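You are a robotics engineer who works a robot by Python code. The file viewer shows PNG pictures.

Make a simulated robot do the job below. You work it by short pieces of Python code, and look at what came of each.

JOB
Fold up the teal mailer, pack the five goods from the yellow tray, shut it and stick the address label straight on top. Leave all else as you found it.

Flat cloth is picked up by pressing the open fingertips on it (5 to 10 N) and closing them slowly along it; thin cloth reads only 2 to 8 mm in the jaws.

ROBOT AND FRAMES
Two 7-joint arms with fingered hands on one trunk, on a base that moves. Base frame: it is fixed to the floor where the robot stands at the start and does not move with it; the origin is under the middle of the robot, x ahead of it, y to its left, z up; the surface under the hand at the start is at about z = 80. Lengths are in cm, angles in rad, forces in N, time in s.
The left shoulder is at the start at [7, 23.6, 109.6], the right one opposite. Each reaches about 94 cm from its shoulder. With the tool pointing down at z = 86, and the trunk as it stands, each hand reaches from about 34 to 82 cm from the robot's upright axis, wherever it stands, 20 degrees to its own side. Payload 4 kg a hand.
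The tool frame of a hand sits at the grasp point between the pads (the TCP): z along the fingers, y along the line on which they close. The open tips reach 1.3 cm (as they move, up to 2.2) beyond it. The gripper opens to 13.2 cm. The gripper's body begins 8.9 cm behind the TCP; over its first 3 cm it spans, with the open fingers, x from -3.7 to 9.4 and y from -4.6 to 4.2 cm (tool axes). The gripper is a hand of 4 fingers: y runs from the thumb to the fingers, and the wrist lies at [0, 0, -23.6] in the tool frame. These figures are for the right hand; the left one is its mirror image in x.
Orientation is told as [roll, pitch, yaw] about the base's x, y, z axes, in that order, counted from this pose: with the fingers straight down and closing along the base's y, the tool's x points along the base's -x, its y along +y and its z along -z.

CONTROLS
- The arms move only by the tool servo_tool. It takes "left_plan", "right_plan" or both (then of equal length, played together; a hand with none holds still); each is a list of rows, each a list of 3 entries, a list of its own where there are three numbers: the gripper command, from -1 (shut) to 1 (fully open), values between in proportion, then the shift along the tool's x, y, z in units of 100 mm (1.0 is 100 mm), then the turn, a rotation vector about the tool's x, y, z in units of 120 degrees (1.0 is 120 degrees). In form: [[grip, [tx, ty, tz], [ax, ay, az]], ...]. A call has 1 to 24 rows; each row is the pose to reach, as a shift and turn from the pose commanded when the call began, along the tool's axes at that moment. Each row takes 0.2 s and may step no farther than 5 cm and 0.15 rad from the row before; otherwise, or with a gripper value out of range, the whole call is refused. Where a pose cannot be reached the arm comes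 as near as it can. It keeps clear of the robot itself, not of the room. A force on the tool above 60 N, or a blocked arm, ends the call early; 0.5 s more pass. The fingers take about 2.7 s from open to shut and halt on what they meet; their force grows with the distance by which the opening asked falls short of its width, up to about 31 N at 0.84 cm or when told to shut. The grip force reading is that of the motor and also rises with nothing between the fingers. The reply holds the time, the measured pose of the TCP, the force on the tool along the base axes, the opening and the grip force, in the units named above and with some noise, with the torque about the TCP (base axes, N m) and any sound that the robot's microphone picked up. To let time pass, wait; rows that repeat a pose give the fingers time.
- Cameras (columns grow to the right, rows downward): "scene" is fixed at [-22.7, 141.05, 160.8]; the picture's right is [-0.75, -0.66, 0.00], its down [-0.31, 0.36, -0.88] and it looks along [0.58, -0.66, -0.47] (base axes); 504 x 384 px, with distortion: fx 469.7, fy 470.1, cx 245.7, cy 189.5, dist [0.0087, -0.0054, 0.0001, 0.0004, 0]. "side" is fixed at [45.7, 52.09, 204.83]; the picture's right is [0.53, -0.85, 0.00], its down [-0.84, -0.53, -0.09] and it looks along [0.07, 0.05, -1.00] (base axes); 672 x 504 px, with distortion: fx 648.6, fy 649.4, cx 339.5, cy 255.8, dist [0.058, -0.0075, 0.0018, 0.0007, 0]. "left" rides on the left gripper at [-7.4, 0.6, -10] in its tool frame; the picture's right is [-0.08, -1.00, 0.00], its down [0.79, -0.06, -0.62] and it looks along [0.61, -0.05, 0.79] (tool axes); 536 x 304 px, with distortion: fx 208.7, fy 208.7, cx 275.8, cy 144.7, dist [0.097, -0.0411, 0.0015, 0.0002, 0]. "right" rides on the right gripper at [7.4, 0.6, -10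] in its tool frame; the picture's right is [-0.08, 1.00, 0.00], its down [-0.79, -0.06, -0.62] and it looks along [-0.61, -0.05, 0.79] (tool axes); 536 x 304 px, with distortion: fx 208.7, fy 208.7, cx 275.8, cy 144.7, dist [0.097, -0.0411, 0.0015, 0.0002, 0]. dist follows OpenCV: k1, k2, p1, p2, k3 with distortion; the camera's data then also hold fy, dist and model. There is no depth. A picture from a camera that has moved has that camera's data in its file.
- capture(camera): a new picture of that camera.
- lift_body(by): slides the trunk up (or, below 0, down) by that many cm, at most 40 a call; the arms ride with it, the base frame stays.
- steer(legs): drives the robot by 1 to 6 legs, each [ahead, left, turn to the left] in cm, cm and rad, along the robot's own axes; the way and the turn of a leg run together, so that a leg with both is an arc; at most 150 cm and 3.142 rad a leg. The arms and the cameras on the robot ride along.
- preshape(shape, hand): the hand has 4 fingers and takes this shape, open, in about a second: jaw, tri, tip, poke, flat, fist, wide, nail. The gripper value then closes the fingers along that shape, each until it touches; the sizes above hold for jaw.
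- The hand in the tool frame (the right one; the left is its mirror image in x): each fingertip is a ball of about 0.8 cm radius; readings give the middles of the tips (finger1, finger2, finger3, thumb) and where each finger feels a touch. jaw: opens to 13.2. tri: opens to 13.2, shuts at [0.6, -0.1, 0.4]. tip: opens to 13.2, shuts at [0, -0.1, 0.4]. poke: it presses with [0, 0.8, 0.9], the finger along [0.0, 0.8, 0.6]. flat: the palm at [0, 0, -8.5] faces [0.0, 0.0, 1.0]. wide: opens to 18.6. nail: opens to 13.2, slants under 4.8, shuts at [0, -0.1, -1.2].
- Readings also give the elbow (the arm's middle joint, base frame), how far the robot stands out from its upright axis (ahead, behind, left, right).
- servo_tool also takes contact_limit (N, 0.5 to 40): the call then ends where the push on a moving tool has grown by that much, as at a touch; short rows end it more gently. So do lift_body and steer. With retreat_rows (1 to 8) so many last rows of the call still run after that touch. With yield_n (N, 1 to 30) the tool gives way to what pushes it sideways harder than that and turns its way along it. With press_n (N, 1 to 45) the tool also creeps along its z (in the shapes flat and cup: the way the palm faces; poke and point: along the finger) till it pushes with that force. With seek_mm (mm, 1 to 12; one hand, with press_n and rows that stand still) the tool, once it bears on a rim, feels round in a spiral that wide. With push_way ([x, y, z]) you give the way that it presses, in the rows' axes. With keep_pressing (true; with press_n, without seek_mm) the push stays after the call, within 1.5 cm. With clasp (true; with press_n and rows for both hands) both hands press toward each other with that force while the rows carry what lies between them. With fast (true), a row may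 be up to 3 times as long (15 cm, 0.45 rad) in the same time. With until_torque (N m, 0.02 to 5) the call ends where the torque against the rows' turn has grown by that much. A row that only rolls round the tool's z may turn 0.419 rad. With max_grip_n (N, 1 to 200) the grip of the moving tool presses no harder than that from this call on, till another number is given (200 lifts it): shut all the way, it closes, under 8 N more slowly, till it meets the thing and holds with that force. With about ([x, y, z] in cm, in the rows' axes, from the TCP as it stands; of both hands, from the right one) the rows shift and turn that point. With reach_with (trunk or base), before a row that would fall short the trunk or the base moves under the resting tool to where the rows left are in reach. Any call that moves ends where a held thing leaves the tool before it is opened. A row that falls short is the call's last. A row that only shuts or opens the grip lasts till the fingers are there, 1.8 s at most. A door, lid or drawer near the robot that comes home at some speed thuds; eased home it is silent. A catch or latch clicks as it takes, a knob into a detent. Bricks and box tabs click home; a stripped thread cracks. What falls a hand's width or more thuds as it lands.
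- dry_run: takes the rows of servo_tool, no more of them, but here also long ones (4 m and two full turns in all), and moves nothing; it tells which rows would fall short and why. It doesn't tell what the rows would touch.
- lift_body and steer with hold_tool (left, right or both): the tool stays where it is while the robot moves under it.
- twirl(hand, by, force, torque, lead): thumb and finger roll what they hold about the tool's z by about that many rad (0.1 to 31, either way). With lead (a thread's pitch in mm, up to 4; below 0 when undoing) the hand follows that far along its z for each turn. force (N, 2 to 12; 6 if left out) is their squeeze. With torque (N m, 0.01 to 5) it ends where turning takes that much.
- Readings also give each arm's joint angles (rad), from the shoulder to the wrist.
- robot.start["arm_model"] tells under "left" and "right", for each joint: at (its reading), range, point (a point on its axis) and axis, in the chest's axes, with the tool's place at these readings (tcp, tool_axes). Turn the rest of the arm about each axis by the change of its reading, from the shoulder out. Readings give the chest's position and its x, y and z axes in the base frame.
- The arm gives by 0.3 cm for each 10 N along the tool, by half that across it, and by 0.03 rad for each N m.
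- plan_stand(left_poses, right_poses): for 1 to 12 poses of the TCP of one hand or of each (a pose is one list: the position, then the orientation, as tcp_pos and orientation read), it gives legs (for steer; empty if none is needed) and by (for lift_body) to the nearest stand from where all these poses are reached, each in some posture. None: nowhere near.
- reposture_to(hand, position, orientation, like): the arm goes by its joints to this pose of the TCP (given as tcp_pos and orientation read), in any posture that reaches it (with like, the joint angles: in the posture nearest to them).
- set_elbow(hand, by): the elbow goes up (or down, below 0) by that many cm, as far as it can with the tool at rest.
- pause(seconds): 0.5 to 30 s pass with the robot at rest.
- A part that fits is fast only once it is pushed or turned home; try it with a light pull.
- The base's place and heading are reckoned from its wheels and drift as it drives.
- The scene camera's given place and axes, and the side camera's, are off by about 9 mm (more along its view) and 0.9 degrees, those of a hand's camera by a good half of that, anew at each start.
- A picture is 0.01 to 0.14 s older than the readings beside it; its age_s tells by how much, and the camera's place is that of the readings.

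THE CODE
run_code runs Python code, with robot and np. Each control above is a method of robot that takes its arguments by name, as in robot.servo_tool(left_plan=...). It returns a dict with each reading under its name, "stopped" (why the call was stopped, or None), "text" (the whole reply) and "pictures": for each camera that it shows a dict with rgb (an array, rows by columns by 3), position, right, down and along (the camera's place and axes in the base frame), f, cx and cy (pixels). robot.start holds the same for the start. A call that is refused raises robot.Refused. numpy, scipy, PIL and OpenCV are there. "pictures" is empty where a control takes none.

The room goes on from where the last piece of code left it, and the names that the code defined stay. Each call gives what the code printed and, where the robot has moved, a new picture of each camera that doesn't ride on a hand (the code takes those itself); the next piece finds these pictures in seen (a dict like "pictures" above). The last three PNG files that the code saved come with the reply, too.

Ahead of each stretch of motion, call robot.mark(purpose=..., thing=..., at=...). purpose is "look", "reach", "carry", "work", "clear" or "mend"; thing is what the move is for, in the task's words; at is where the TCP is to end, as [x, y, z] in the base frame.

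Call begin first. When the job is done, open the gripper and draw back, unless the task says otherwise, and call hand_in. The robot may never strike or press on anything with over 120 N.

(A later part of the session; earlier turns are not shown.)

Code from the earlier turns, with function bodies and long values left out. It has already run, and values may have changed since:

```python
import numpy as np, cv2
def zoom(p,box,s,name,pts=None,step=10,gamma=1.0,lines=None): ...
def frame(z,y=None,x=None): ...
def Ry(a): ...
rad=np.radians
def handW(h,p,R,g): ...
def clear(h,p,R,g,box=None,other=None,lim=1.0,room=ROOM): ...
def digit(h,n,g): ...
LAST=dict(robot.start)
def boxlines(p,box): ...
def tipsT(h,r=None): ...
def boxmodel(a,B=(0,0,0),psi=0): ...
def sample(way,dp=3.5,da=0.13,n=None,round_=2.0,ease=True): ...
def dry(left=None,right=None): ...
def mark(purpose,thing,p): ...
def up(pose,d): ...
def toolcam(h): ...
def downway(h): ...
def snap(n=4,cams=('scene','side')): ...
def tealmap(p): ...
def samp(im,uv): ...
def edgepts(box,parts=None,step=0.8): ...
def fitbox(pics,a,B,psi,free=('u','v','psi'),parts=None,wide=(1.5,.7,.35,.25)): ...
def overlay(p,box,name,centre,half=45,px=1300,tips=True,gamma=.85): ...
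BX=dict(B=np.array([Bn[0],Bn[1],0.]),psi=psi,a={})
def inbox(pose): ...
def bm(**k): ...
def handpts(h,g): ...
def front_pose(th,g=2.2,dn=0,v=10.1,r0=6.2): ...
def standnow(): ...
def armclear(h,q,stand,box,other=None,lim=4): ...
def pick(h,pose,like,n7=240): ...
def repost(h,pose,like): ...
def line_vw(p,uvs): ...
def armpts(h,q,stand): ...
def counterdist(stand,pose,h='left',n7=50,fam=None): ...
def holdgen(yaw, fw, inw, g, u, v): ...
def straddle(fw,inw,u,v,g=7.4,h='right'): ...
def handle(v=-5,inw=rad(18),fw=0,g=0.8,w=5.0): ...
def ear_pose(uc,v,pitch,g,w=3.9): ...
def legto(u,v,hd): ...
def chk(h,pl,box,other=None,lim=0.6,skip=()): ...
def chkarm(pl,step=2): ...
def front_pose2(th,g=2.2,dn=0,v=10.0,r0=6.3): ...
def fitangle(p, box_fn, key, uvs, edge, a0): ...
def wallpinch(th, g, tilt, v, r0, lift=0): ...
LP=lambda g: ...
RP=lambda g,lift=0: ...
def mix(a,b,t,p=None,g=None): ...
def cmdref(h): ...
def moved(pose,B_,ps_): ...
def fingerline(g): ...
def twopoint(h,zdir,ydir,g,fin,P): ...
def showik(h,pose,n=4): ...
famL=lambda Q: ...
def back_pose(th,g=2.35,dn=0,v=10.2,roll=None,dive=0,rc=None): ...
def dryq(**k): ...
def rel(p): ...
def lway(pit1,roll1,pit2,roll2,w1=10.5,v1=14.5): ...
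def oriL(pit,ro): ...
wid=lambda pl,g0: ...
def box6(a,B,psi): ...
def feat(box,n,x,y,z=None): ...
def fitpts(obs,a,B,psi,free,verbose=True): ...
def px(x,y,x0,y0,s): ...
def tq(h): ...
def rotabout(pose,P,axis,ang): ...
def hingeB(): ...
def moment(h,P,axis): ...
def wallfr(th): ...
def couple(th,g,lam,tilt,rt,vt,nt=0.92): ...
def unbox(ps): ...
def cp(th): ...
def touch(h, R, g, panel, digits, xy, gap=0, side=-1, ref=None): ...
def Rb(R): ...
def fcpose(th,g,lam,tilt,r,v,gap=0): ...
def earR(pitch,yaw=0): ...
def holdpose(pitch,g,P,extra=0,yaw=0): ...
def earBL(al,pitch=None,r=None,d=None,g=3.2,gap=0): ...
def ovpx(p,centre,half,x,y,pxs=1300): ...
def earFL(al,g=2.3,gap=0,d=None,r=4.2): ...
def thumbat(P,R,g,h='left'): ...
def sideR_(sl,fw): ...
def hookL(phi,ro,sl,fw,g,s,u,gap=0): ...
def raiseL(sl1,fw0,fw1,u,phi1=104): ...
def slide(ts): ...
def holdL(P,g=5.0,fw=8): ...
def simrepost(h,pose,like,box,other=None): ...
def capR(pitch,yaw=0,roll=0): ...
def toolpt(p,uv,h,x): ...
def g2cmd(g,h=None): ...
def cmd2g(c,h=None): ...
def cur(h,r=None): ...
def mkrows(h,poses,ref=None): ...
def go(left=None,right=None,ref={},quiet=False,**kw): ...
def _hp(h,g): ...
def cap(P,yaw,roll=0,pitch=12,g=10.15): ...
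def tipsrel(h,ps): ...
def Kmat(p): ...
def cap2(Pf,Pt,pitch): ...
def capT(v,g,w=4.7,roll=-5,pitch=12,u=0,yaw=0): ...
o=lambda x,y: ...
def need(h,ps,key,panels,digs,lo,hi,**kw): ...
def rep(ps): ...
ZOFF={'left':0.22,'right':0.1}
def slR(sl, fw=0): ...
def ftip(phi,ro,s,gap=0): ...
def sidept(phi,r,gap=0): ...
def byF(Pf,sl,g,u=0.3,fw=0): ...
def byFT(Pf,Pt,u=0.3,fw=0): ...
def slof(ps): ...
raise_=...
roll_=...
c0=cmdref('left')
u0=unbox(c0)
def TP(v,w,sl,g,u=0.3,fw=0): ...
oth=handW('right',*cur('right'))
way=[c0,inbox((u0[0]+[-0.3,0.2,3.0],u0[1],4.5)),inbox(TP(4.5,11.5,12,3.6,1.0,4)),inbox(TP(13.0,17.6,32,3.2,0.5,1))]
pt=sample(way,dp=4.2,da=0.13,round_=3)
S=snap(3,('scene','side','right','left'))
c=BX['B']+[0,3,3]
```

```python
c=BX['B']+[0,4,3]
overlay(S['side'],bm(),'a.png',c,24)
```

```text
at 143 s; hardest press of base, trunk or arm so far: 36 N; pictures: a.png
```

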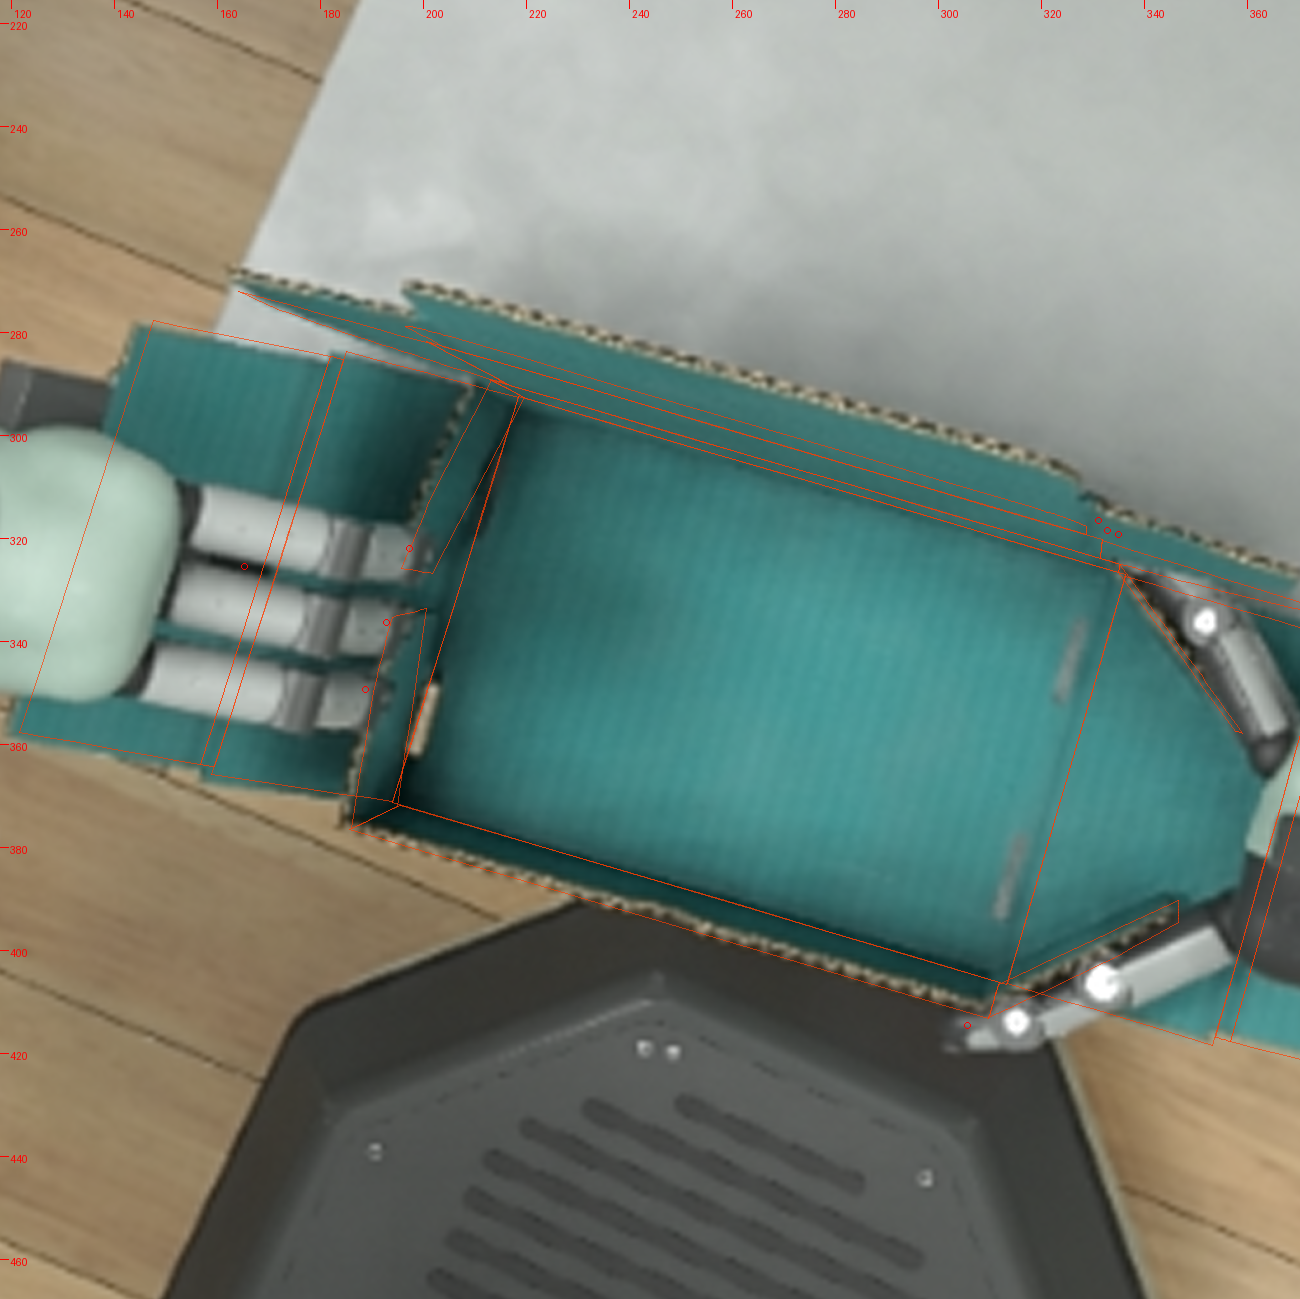

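```python
o=lambda x,y: ovpx(S['side'],c,24,x,y)
rc=lambda x,y:(x/2.4,y/2.4)
obs=[(S['side'],('innerL',7.07,27.88),o(135,323)),(S['side'],('innerL',-7.07,27.88),o(7,737)),(S['side'],('sideL',-7.7,19.62),o(200,780)),(S['side'],('sideL',7.7,19.62),o(334,352)),
 (S['side'],('front',-15.38,11.48,0.11),o(341,824)),(S['side'],('floor',4.06,-11.2),o(1071,660)),(S['side'],('floor',-4.06,-11.2),o(1009,877)),(S['side'],('floor',-4.06,11.2),o(424,719)),
 (S['side'],('dustL',27.3,17.56,.11),o(229,270)),
 (S['right'],('floor',-4.06,-11.2),rc(524,457)),(S['right'],('floor',4.06,-11.2),rc(796,436)),(S['right'],('front',-15.38,-11.48,.11),rc(186,288)),(S['right'],('back',15.55,-11.48,.11),rc(1126,187)),
 (S['left'],('dustL',27.3,17.56),rc(745,688)),(S['left'],('dustR',27.3,-17.56),rc(145,276))]
a_,B_,ps_=fitpts(obs,BX['a'],BX['B'],BX['psi'],('u','v','psi','front','back','sideL','rollL'))
```

```text
{'u': -12.02, 'v': 1.92, 'psi': 6.5, 'front': 89.01, 'back': 84.44, 'sideL': 46.71, 'rollL': 6.18}
[[0.3, -0.1], [-0.1, -0.5], [0.4, -0.6], [-0.1, 0.2], [0.0, 1.4], [0.5, 0.6], [0.7, 0.3], [0.9, -1.6], [0.5, 0.3], [0.0, -0.5], [-0.1, -0.7], [0.3, 1.1], [-0.7, -0.9], [-1.0, -0.4], [0.3, 2.0]]
at 143 s; hardest press of base, trunk or arm so far: 36 N; pictures: none, as the robot has not moved
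```

```python
BX.update(B=B_,psi=ps_); BX['a'].update(a_)
raise_=[(byF(ftip(ph,6,s,gap),sl,g),ph,6) for ph,s,sl,g,gap in ((46.7,6.6,62,4.6,1.3),(46.7,6.5,62,4.6,0),(60,6.4,61,4.7,0),(75,6.35,59,4.8,0),(88,6.3,57,4.8,0))]
way=[cur('left'),inbox(TP(22.8,17.8,50,3.6)),inbox(TP(27.9,12.0,60,4.3)),inbox(raise_[0][0])]
pt=sample(way,dp=4.0,da=0.13,round_=2.5)
chk('left',pt,bm(),oth,lim=2.0); chkarm(pt,1)
pr=sample([inbox(x[0]) for x in raise_],dp=1.8,da=0.1,round_=1)
print(len(pt),len(pr),dryq(left=pt+pr))
r=go(left=pt+pr[:0])
S=snap(2,('side','left'))
zoom(S['left'],(0,0,536,304),2.4,'b.png',lines=boxlines(S['left'],bm()),step=20)
print(tipsrel('left',cur('left')))
```

```text
left 7 rows; near: [(0.9, 5, 'fcT', 'innerL'), (0.9, 5, 'fmT', 'innerL'), (0.9, 5, 'foT', 'innerL'), (1.2, 6, 'fc', 'innerL'), (1.2, 6, 'fm', 'innerL'), (1.2, 6, 'fo', 'innerL'), (1.8, 1, 'th', 'innerL'), (1.9, 1, 'thT', 'innerL')]
counter clearance (any elbow) [18.0, 19.5, 9.8, 12.3, 13.0, 8.4, 8.7]
7 8 every row is in reach
t 145.8 stopped: None
  left T [-14.64  27.78   6.52] z [ 0.1  -0.88 -0.47] F [ 0.2 -0.3  1. ] open 7.43 gf 0.1 q [ 2.1   1.75 -2.19  1.96 -0.98  0.85  0.61] elb [-48.  55.  27.]
  right T [-10.58  -8.52   4.01] z [-0.11  0.98 -0.19] F [0.2 0.4 0. ] open 16.06 gf 1.1 q [ 0.86  0.97 -1.14  1.85 -0.64  0.71  2.38] elb [-34. -54.  16.]
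  > right_touch: [[2.43, 8.08, -1.31], -, -, [0.11, -8.05, -0.89]]
  > left joints allow a turn about the tool's z of: [3.665, -2.443]
  > hardest press of base, trunk or arm so far: 36 N
  > stops so far: 1
{'fc': [-2.0, 23.4, 10.3], 'fm': [0.3, 23.4, 10.3], 'fo': [2.6, 23.4, 10.3], 'th': [0.3, 27.9, 2.1]}
at 146 s; hardest press of base, trunk or arm so far: 36 N; pictures: scene, side, b.png
```

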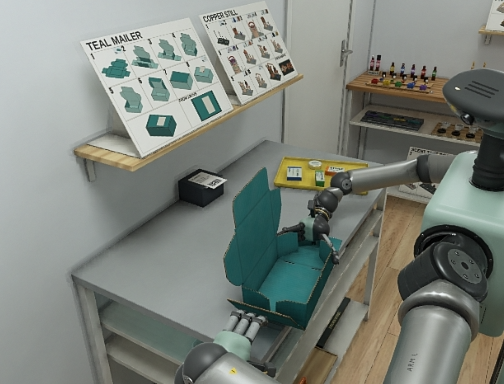

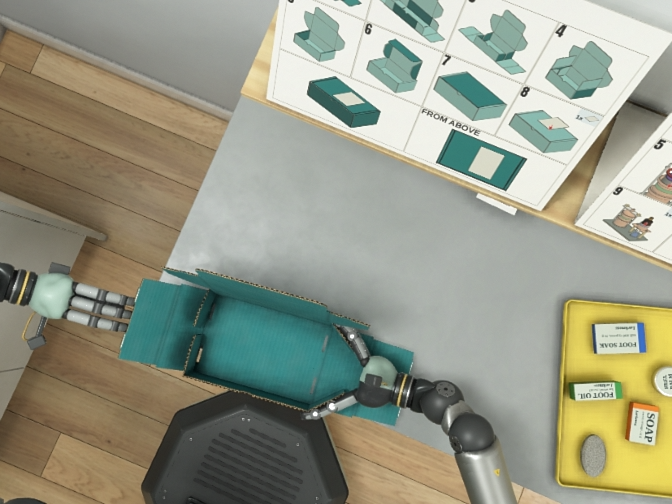

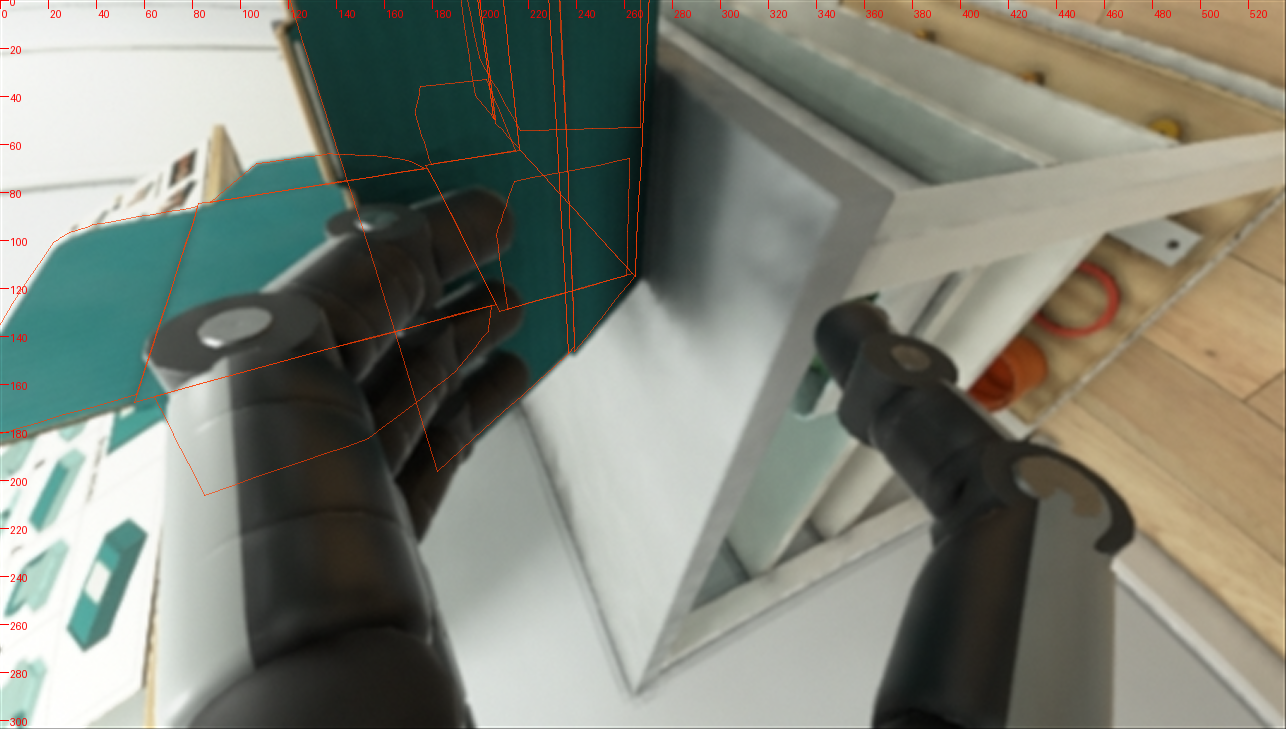

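```python
pr=sample([cur('left')]+[inbox(x[0]) for x in raise_[1:]],dp=1.8,da=0.1,round_=1)
mark('work','left side wall of the teal mailer',pr[-1][0])
r=go(left=pr,contact_limit=7)
BX['a'].update(sideL=88,earBL=88,earFL=88)
S=snap(3,('scene','side','right','left'))
c=BX['B']+[0,3,5]
overlay(S['scene'],bm(),'a.png',c,24)
zoom(S['left'],(0,0,536,304),2.4,'b.png',lines=boxlines(S['left'],bm()),step=20)
zoom(S['right'],(0,0,536,304),2.4,'c.png',lines=boxlines(S['right'],bm()),step=20)
```

```text
t 151.0 stopped: None
  left T [-13.36  17.34  11.44] z [ 0.09 -0.84 -0.54] F [ 0.6 -0.3 -0.5] open 7.83 gf 0.0 q [ 2.13  1.62 -2.12  2.22 -0.78  0.64  1.04] elb [-44.  55.  29.]
  right T [-10.57  -8.55   4.01] z [-0.11  0.98 -0.19] F [-0.4 -0.4 -0.5] open 16.06 gf 0.7 q [ 0.85  0.97 -1.14  1.85 -0.64  0.71  2.38] elb [-33. -55.  17.]
  > left_touch: [-, -, [2.18, 4.87, 1.35], -]
  > right_touch: [[2.36, 8.17, -1.32], -, -, [0.08, -8.1, -0.8]]
  > left joints allow a turn about the tool's z of: [4.014, -1.92]
  > hardest press of base, trunk or arm so far: 36 N
  > stops so far: 1
at 151 s; hardest press of base, trunk or arm so far: 36 N; pictures: scene, side, a.png, b.png, c.png
```

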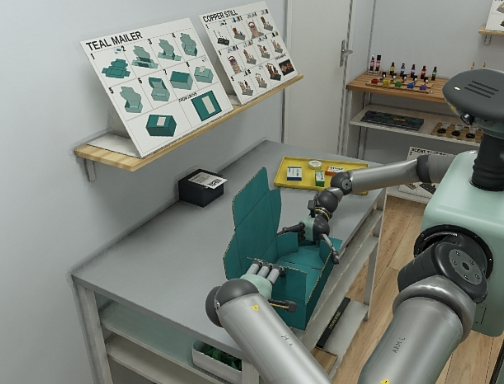

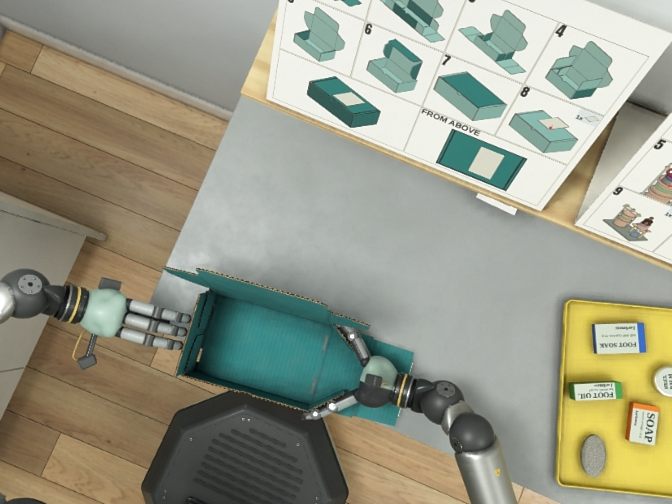

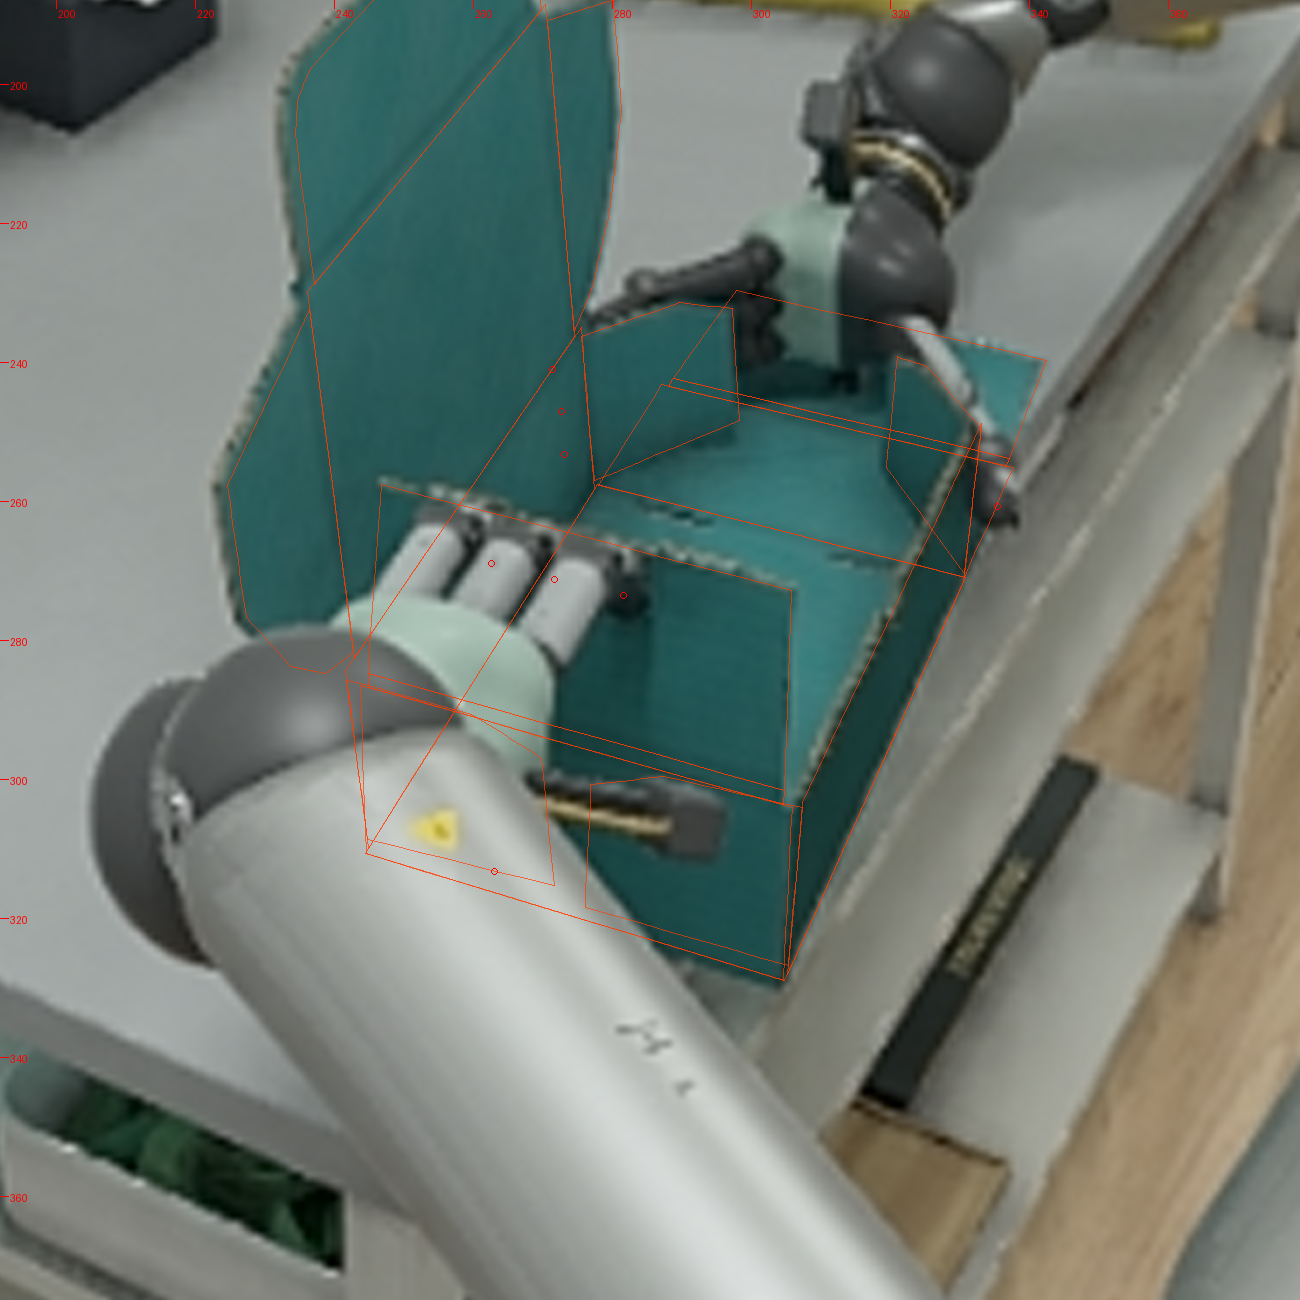

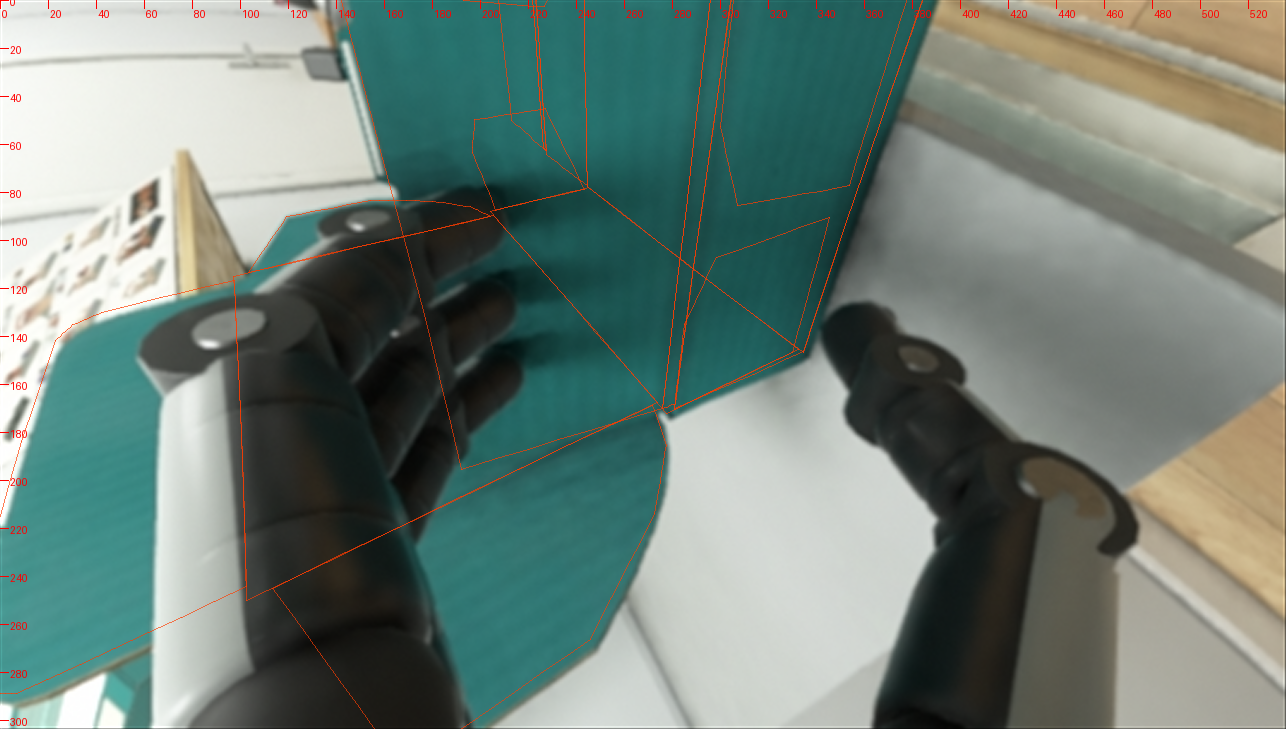

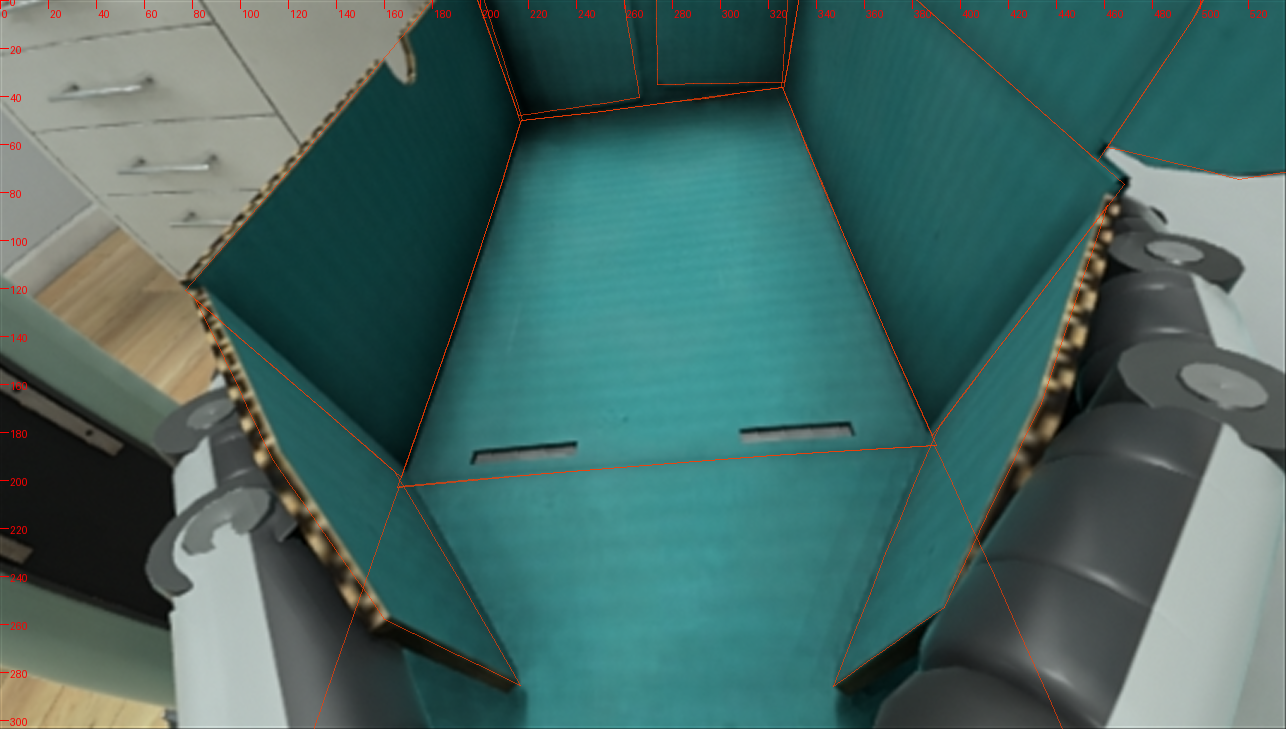

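```python
BX['B']=BX['B']+[0,0.05,0]; BX['a'].update(back=83.7)
wayr=[cur('left')]+[inbox(x[0]) for x in roll_[:4]]
pr=sample(wayr,dp=1.3,da=0.08,round_=0.6)
print(len(pr),dryq(left=pr))
mark('work','left inner wall of the teal mailer',pr[-1][0])
r=go(left=pr,contact_limit=10)
BX['a'].update(sideL=90,rollL=90,earBL=90,earFL=90)
S=snap(3,('scene','side','right','left'))
c=BX['B']+[0,3,5]
overlay(S['scene'],bm(),'a.png',c,24)
zoom(S['left'],(0,0,536,304),2.4,'b.png',lines=boxlines(S['left'],bm()),step=20)
zoom(S['right'],(0,0,536,304),2.4,'c.png',lines=boxlines(S['right'],bm()),step=20)
print(tipsrel('left',cur('left')),LAST['left_fingertips'])
```

```text
9 every row is in reach
t 154.4 stopped: None
  left T [-12.89  11.79   7.56] z [ 0.07 -0.59 -0.81] F [0.1 5.2 2.1] open 4.68 gf 3.7 q [ 2.11  1.26 -2.08  2.33 -0.85  0.32  1.33] elb [-34.  52.  36.]
  right T [-10.58  -8.74   4.02] z [-0.11  0.98 -0.19] F [ 1.3 -4.9 -0.9] open 16.24 gf 1.0 q [ 0.85  0.97 -1.14  1.85 -0.64  0.71  2.38] elb [-34. -55.  17.]
  > left_touch: [[-2.52, 2.88, 1.26], [-0.28, 2.99, 1.29], [2.1, 2.93, 1.24], [-0.06, -2.54, 0.76]]
  > right_touch: [[2.37, 8.11, -1.74], [0.08, 7.94, -1.16], -, [0.09, -7.96, -1.31]]
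  > left joints allow a turn about the tool's z of: [4.363, -1.571]
  > hardest press of base, trunk or arm so far: 36 N
  > stops so far: 1
{'fc': [-2.0, 6.4, 9.4], 'fm': [0.3, 6.4, 9.5], 'fo': [2.6, 6.4, 9.5], 'th': [0.2, 12.9, 4.8]} [[-2.29, 3.08, 0.51], [0.05, 3.05, 0.49], [2.35, 2.94, 0.42], [-0.01, -3.2, 0.28]]
at 155 s; hardest press of base, trunk or arm so far: 36 N; pictures: scene, side, a.png, b.png, c.png
```

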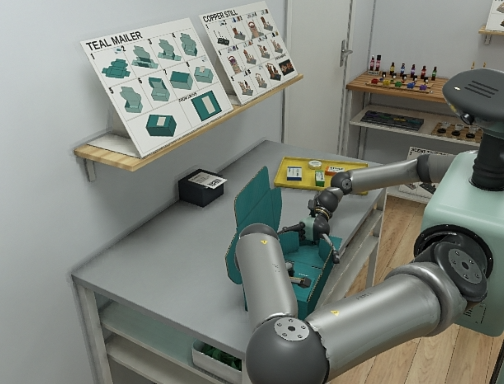

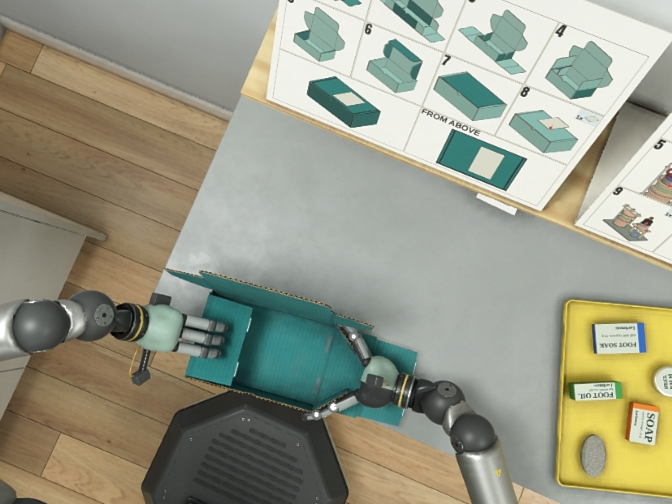

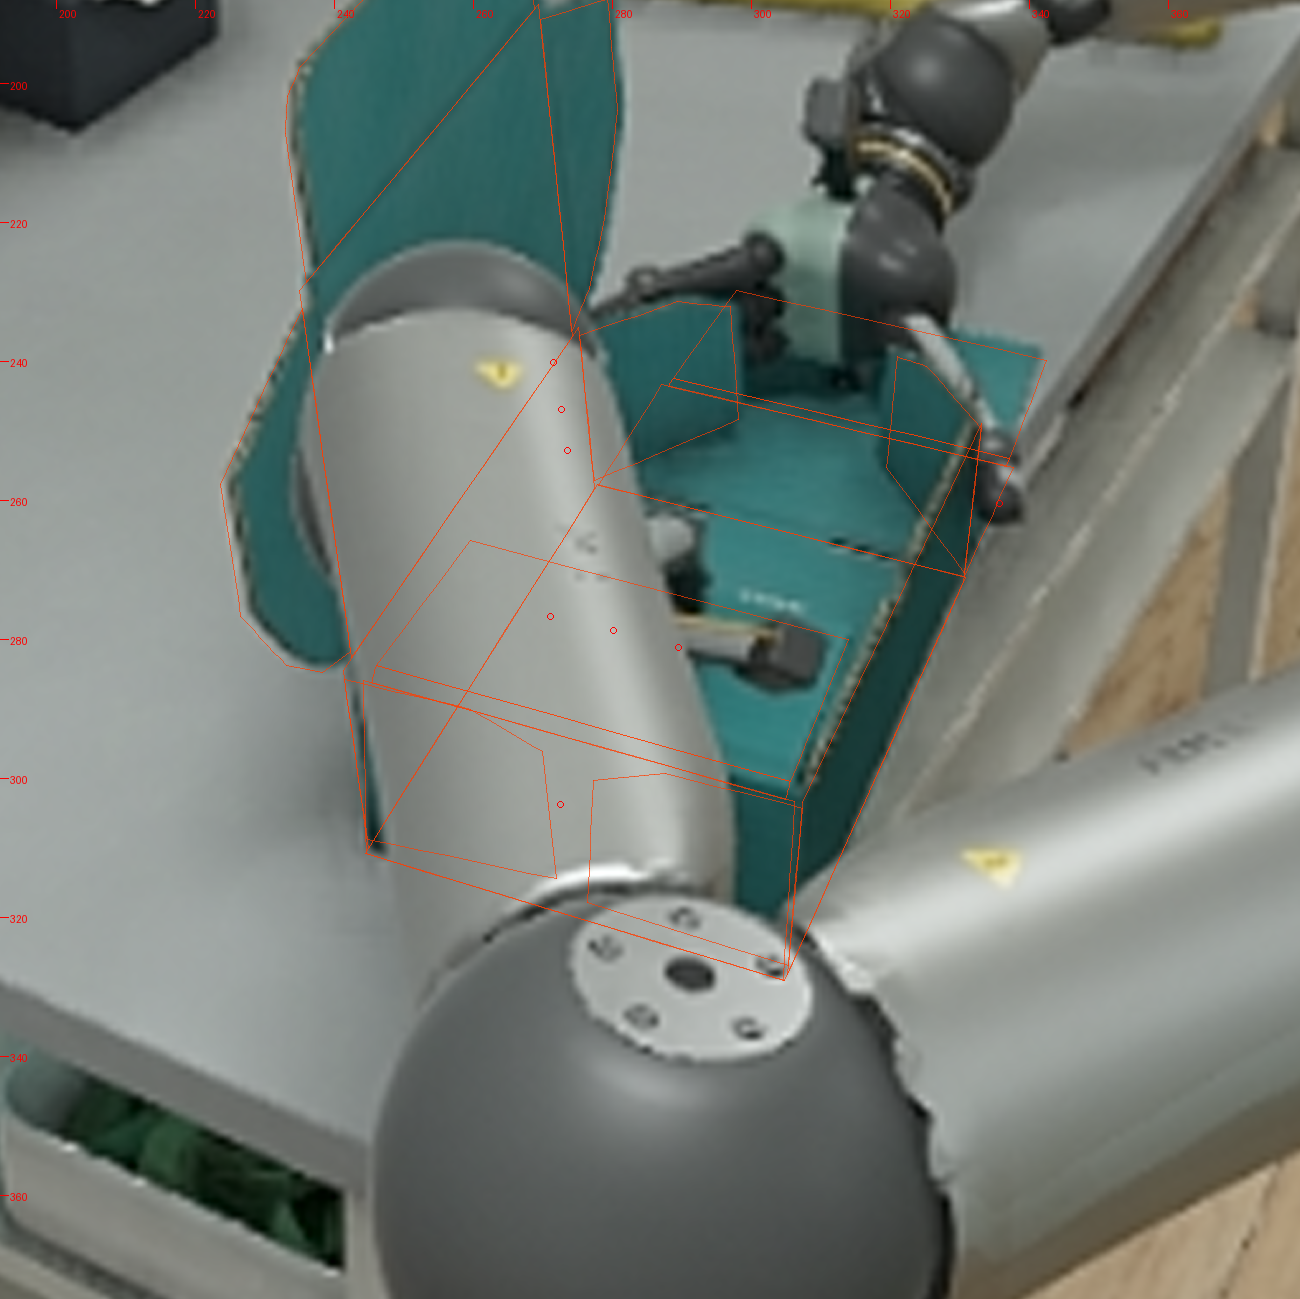

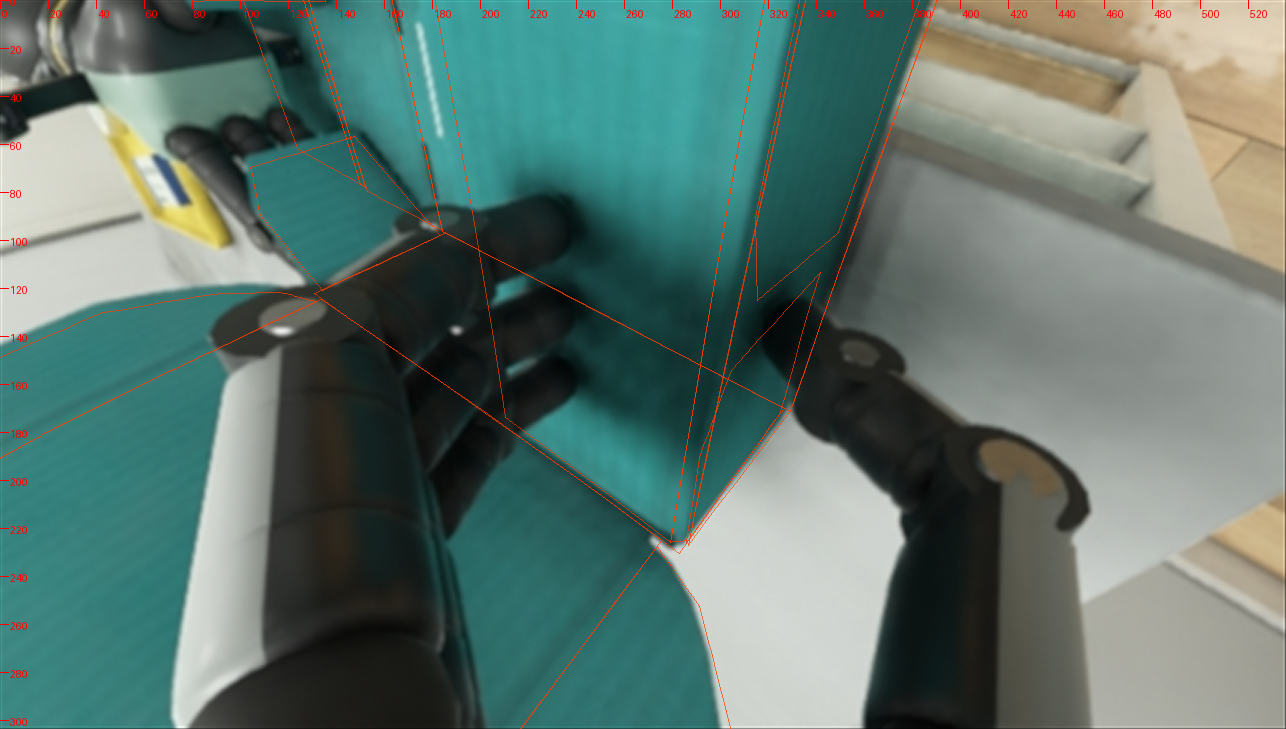

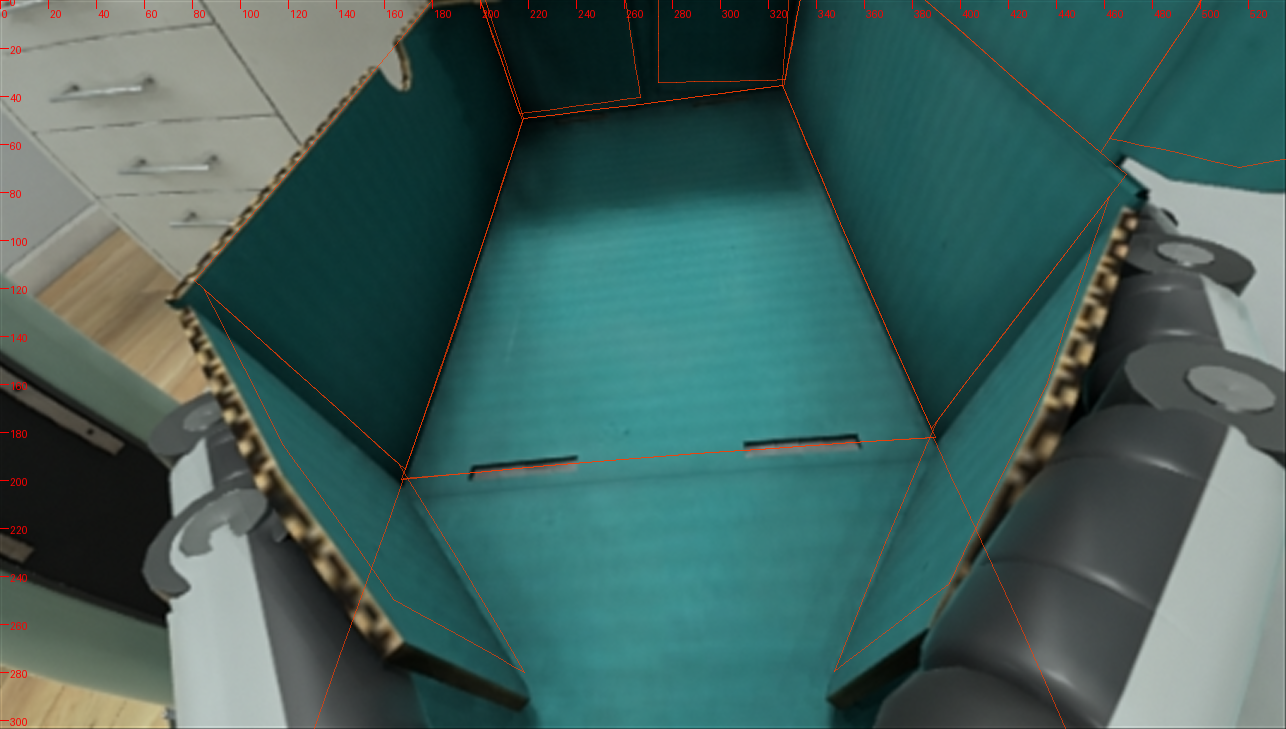

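```python
def atips(h): return np.array([unbox((x,np.eye(3),0))[0] for x in tipsT(h)]).round(2).tolist()
c=BX['B']+[0,2,3]
overlay(S['side'],bm(),'a.png',c,18)
print(atips('left'),atips('right'))
```

```text
[[-2.03, 7.06, 8.96], [0.31, 7.11, 8.97], [2.61, 7.26, 8.97], [0.24, 12.27, 5.44]] [[9.51, -11.09, 6.16], [9.23, -11.35, 3.75], [9.06, -11.73, 1.5], [-8.9, -11.27, 4.38]]
at 155 s; hardest press of base, trunk or arm so far: 36 N; pictures: a.png
```

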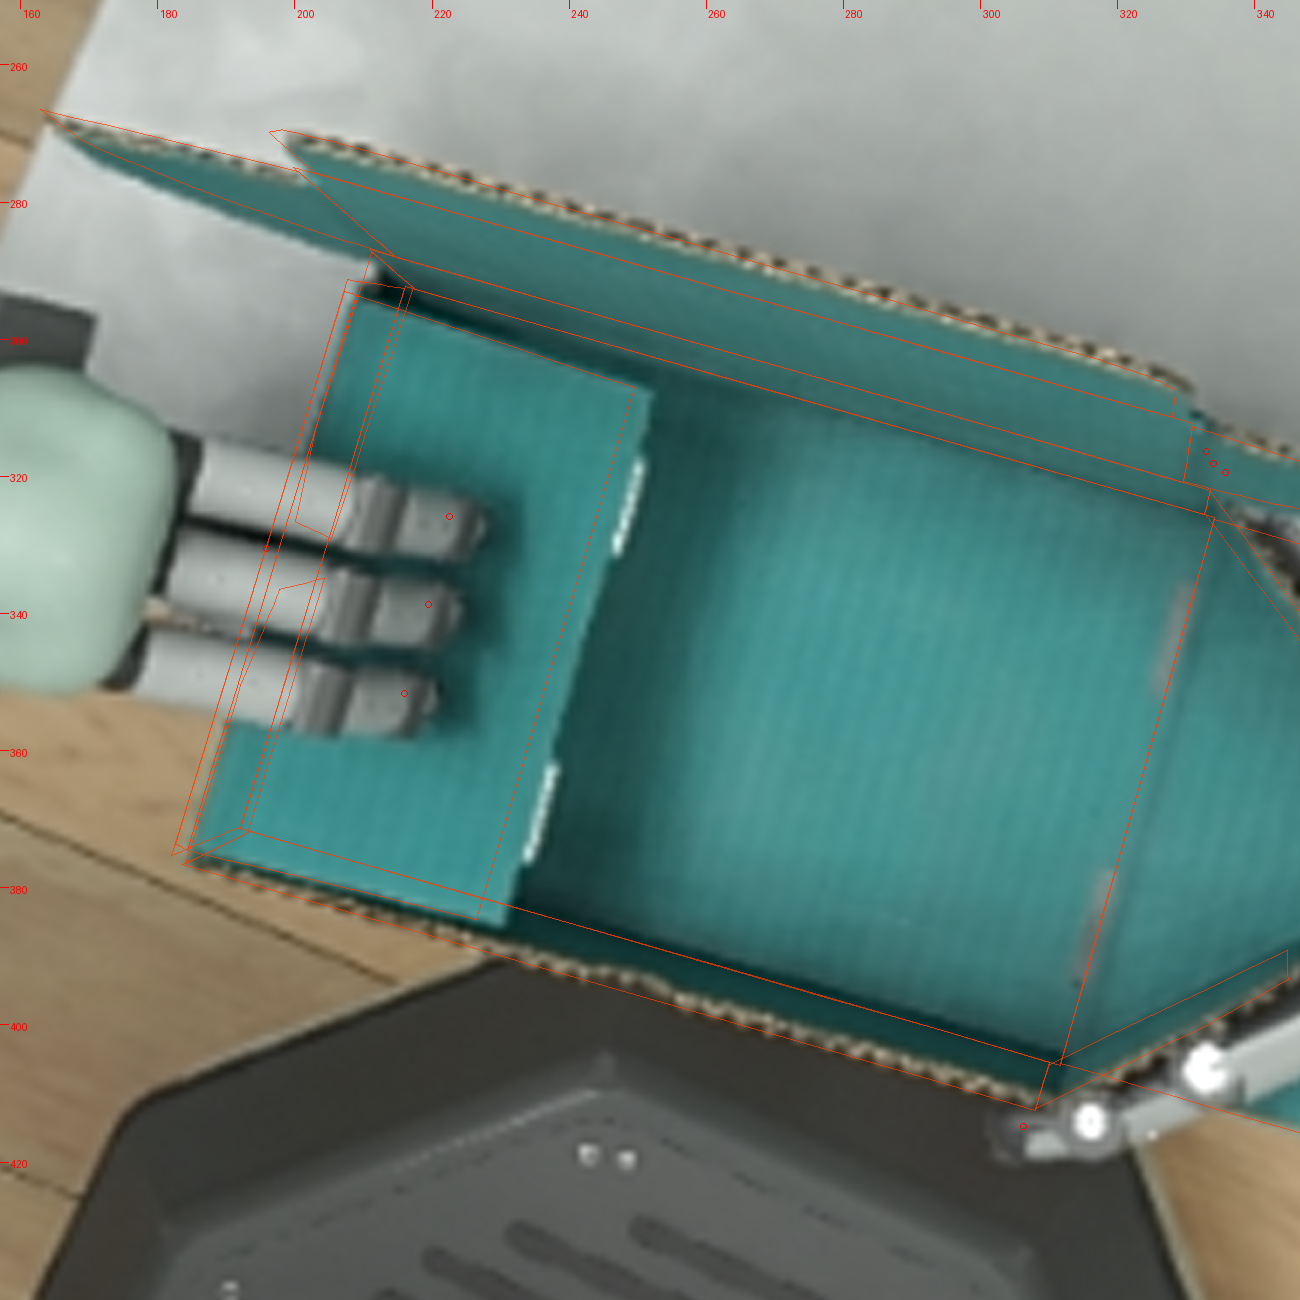

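```python
o=lambda x,y: ovpx(S['side'],c,18,x,y)
obs=[(S['side'],('innerL',7.07,27.88,0),o(655,392)),(S['side'],('innerL',-7.07,27.88,0),o(505,925)),(S['side'],('innerL',4.06,28.1,0),o(629,505)),(S['side'],('innerL',-4.06,28.1,0),o(541,813)),
 (S['side'],('front',-15.38,11.48,0.11),o(190,862)),(S['side'],('floor',4.06,-11.2),o(1173,636)),(S['side'],('floor',-4.06,-11.2),o(1095,929)),
 (S['side'],('dustL',27.3,17.56,.11),o(50,122)),
 (S['right'],('floor',-4.06,-11.2),rc(524,467)),(S['right'],('floor',4.06,-11.2),rc(801,446)),(S['right'],('front',-15.38,-11.48,.11),rc(169,301)),(S['right'],('back',15.55,-11.48,.11),rc(1147,194))]
a_,B_,ps_=fitpts(obs,BX['a'],BX['B'],BX['psi'],('u','v','psi','front','back','rollL'))
BX.update(B=B_,psi=ps_); BX['a'].update(a_)
print(atips('left'),atips('right'))
```

```text
{'u': -11.91, 'v': 1.42, 'psi': 6.47, 'front': 87.74, 'back': 84.26, 'rollL': 91.2}
[[0.2, -0.1], [-1.0, -0.3], [0.4, 0.1], [-0.0, -0.3], [1.8, 1.9], [0.8, 1.4], [0.3, 0.5], [1.7, -0.1], [0.2, -0.7], [0.1, -0.9], [0.2, 0.6], [-0.2, -0.0]]
[[-2.08, 7.62, 8.96], [0.26, 7.67, 8.97], [2.55, 7.82, 8.97], [0.18, 12.83, 5.44]] [[9.47, -10.52, 6.16], [9.19, -10.78, 3.75], [9.02, -11.16, 1.5], [-8.94, -10.72, 4.38]]
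at 155 s; hardest press of base, trunk or arm so far: 36 N; pictures: none, as the robot has not moved
```

```python
c1=cur('left'); c1=(c1[0],c1[1],3.08)
keys=[byFT(ftip(90,ro,s),Pt) for ro,s,Pt in ((112,4.2,(12.85,4.8)),(135,4.8,(12.85,4.0)),(150,5.1,(12.85,3.6)),(160,5.2,(12.85,3.4)))]
for k in keys: print(slof(k),round(k[2],2),k[0].round(2))
pr=sample([c1]+[inbox(k) for k in keys],dp=1.0,da=0.08,round_=0.4)
pr=[(p,R,min(3.88,g+0.6)) for p,R,g in pr]
print(len(pr),[round(p[2],2) for p in pr],dryq(left=pr))
mark('work','left inner wall of the teal mailer',pr[-1][0])
r=go(left=pr,contact_limit=10)
BX['a'].update(rollL=160)
S=snap(3,('scene','side','right','left'))
c=BX['B']+[0,2,3]
overlay(S['side'],bm(),'a.png',c,18)
zoom(S['left'],(0,0,536,304),2.4,'b.png',lines=boxlines(S['left'],bm()),step=20)
zoom(S['right'],(0,0,536,304),2.4,'c.png',lines=boxlines(S['right'],bm()),step=20)
print(atips('left'),LAST['left_fingertips'])
```

```text
26.3 3.11 [ 0.3  10.06  6.85]
15.1 2.82 [ 0.3  10.04  5.39]
7.4 2.41 [ 0.3  10.32  4.55]
2.4 2.05 [ 0.3  10.62  4.11]
9 [np.float64(3.69), np.float64(3.7), np.float64(3.7), np.float64(3.59), np.float64(3.47), np.float64(3.31), np.float64(3.08), np.float64(2.8), np.float64(2.65)] every row is in reach
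t 157.2 stopped: None
  left T [-12.73  11.75   4.13] z [ 0.01 -0.05 -1.  ] F [-0.2 -0.4  1.8] open 4.02 gf 5.7 q [ 2.17  0.68 -2.1   2.24 -1.13  0.27  1.66] elb [-22.  39.  45.]
  right T [-10.75  -8.57   4.04] z [-0.11  0.98 -0.19] F [ 0.3  0.5 -0.1] open 16.07 gf 0.8 q [ 0.86  0.97 -1.14  1.86 -0.64  0.71  2.39] elb [-33. -54.  16.]
  > left_touch: [[-2.28, 2.28, 0.93], [-0.06, 2.36, 0.84], [2.26, 2.26, 0.93], [0.07, -1.84, 0.28]]
  > right_touch: [[2.37, 8.14, -1.61], -, -, [0.13, -7.92, -1.14]]
  > left joints allow a turn about the tool's z of: [4.712, -1.396]
  > hardest press of base, trunk or arm so far: 36 N
  > stops so far: 1
[[-1.95, 7.48, 3.77], [0.35, 7.45, 3.78], [2.63, 7.4, 3.78], [0.37, 13.07, 3.7]] [[-2.28, 2.87, 0.5], [0.02, 2.89, 0.49], [2.3, 2.93, 0.49], [0.01, -2.73, 0.3]]
at 158 s; hardest press of base, trunk or arm so far: 36 N; pictures: scene, side, a.png, b.png, c.png
```

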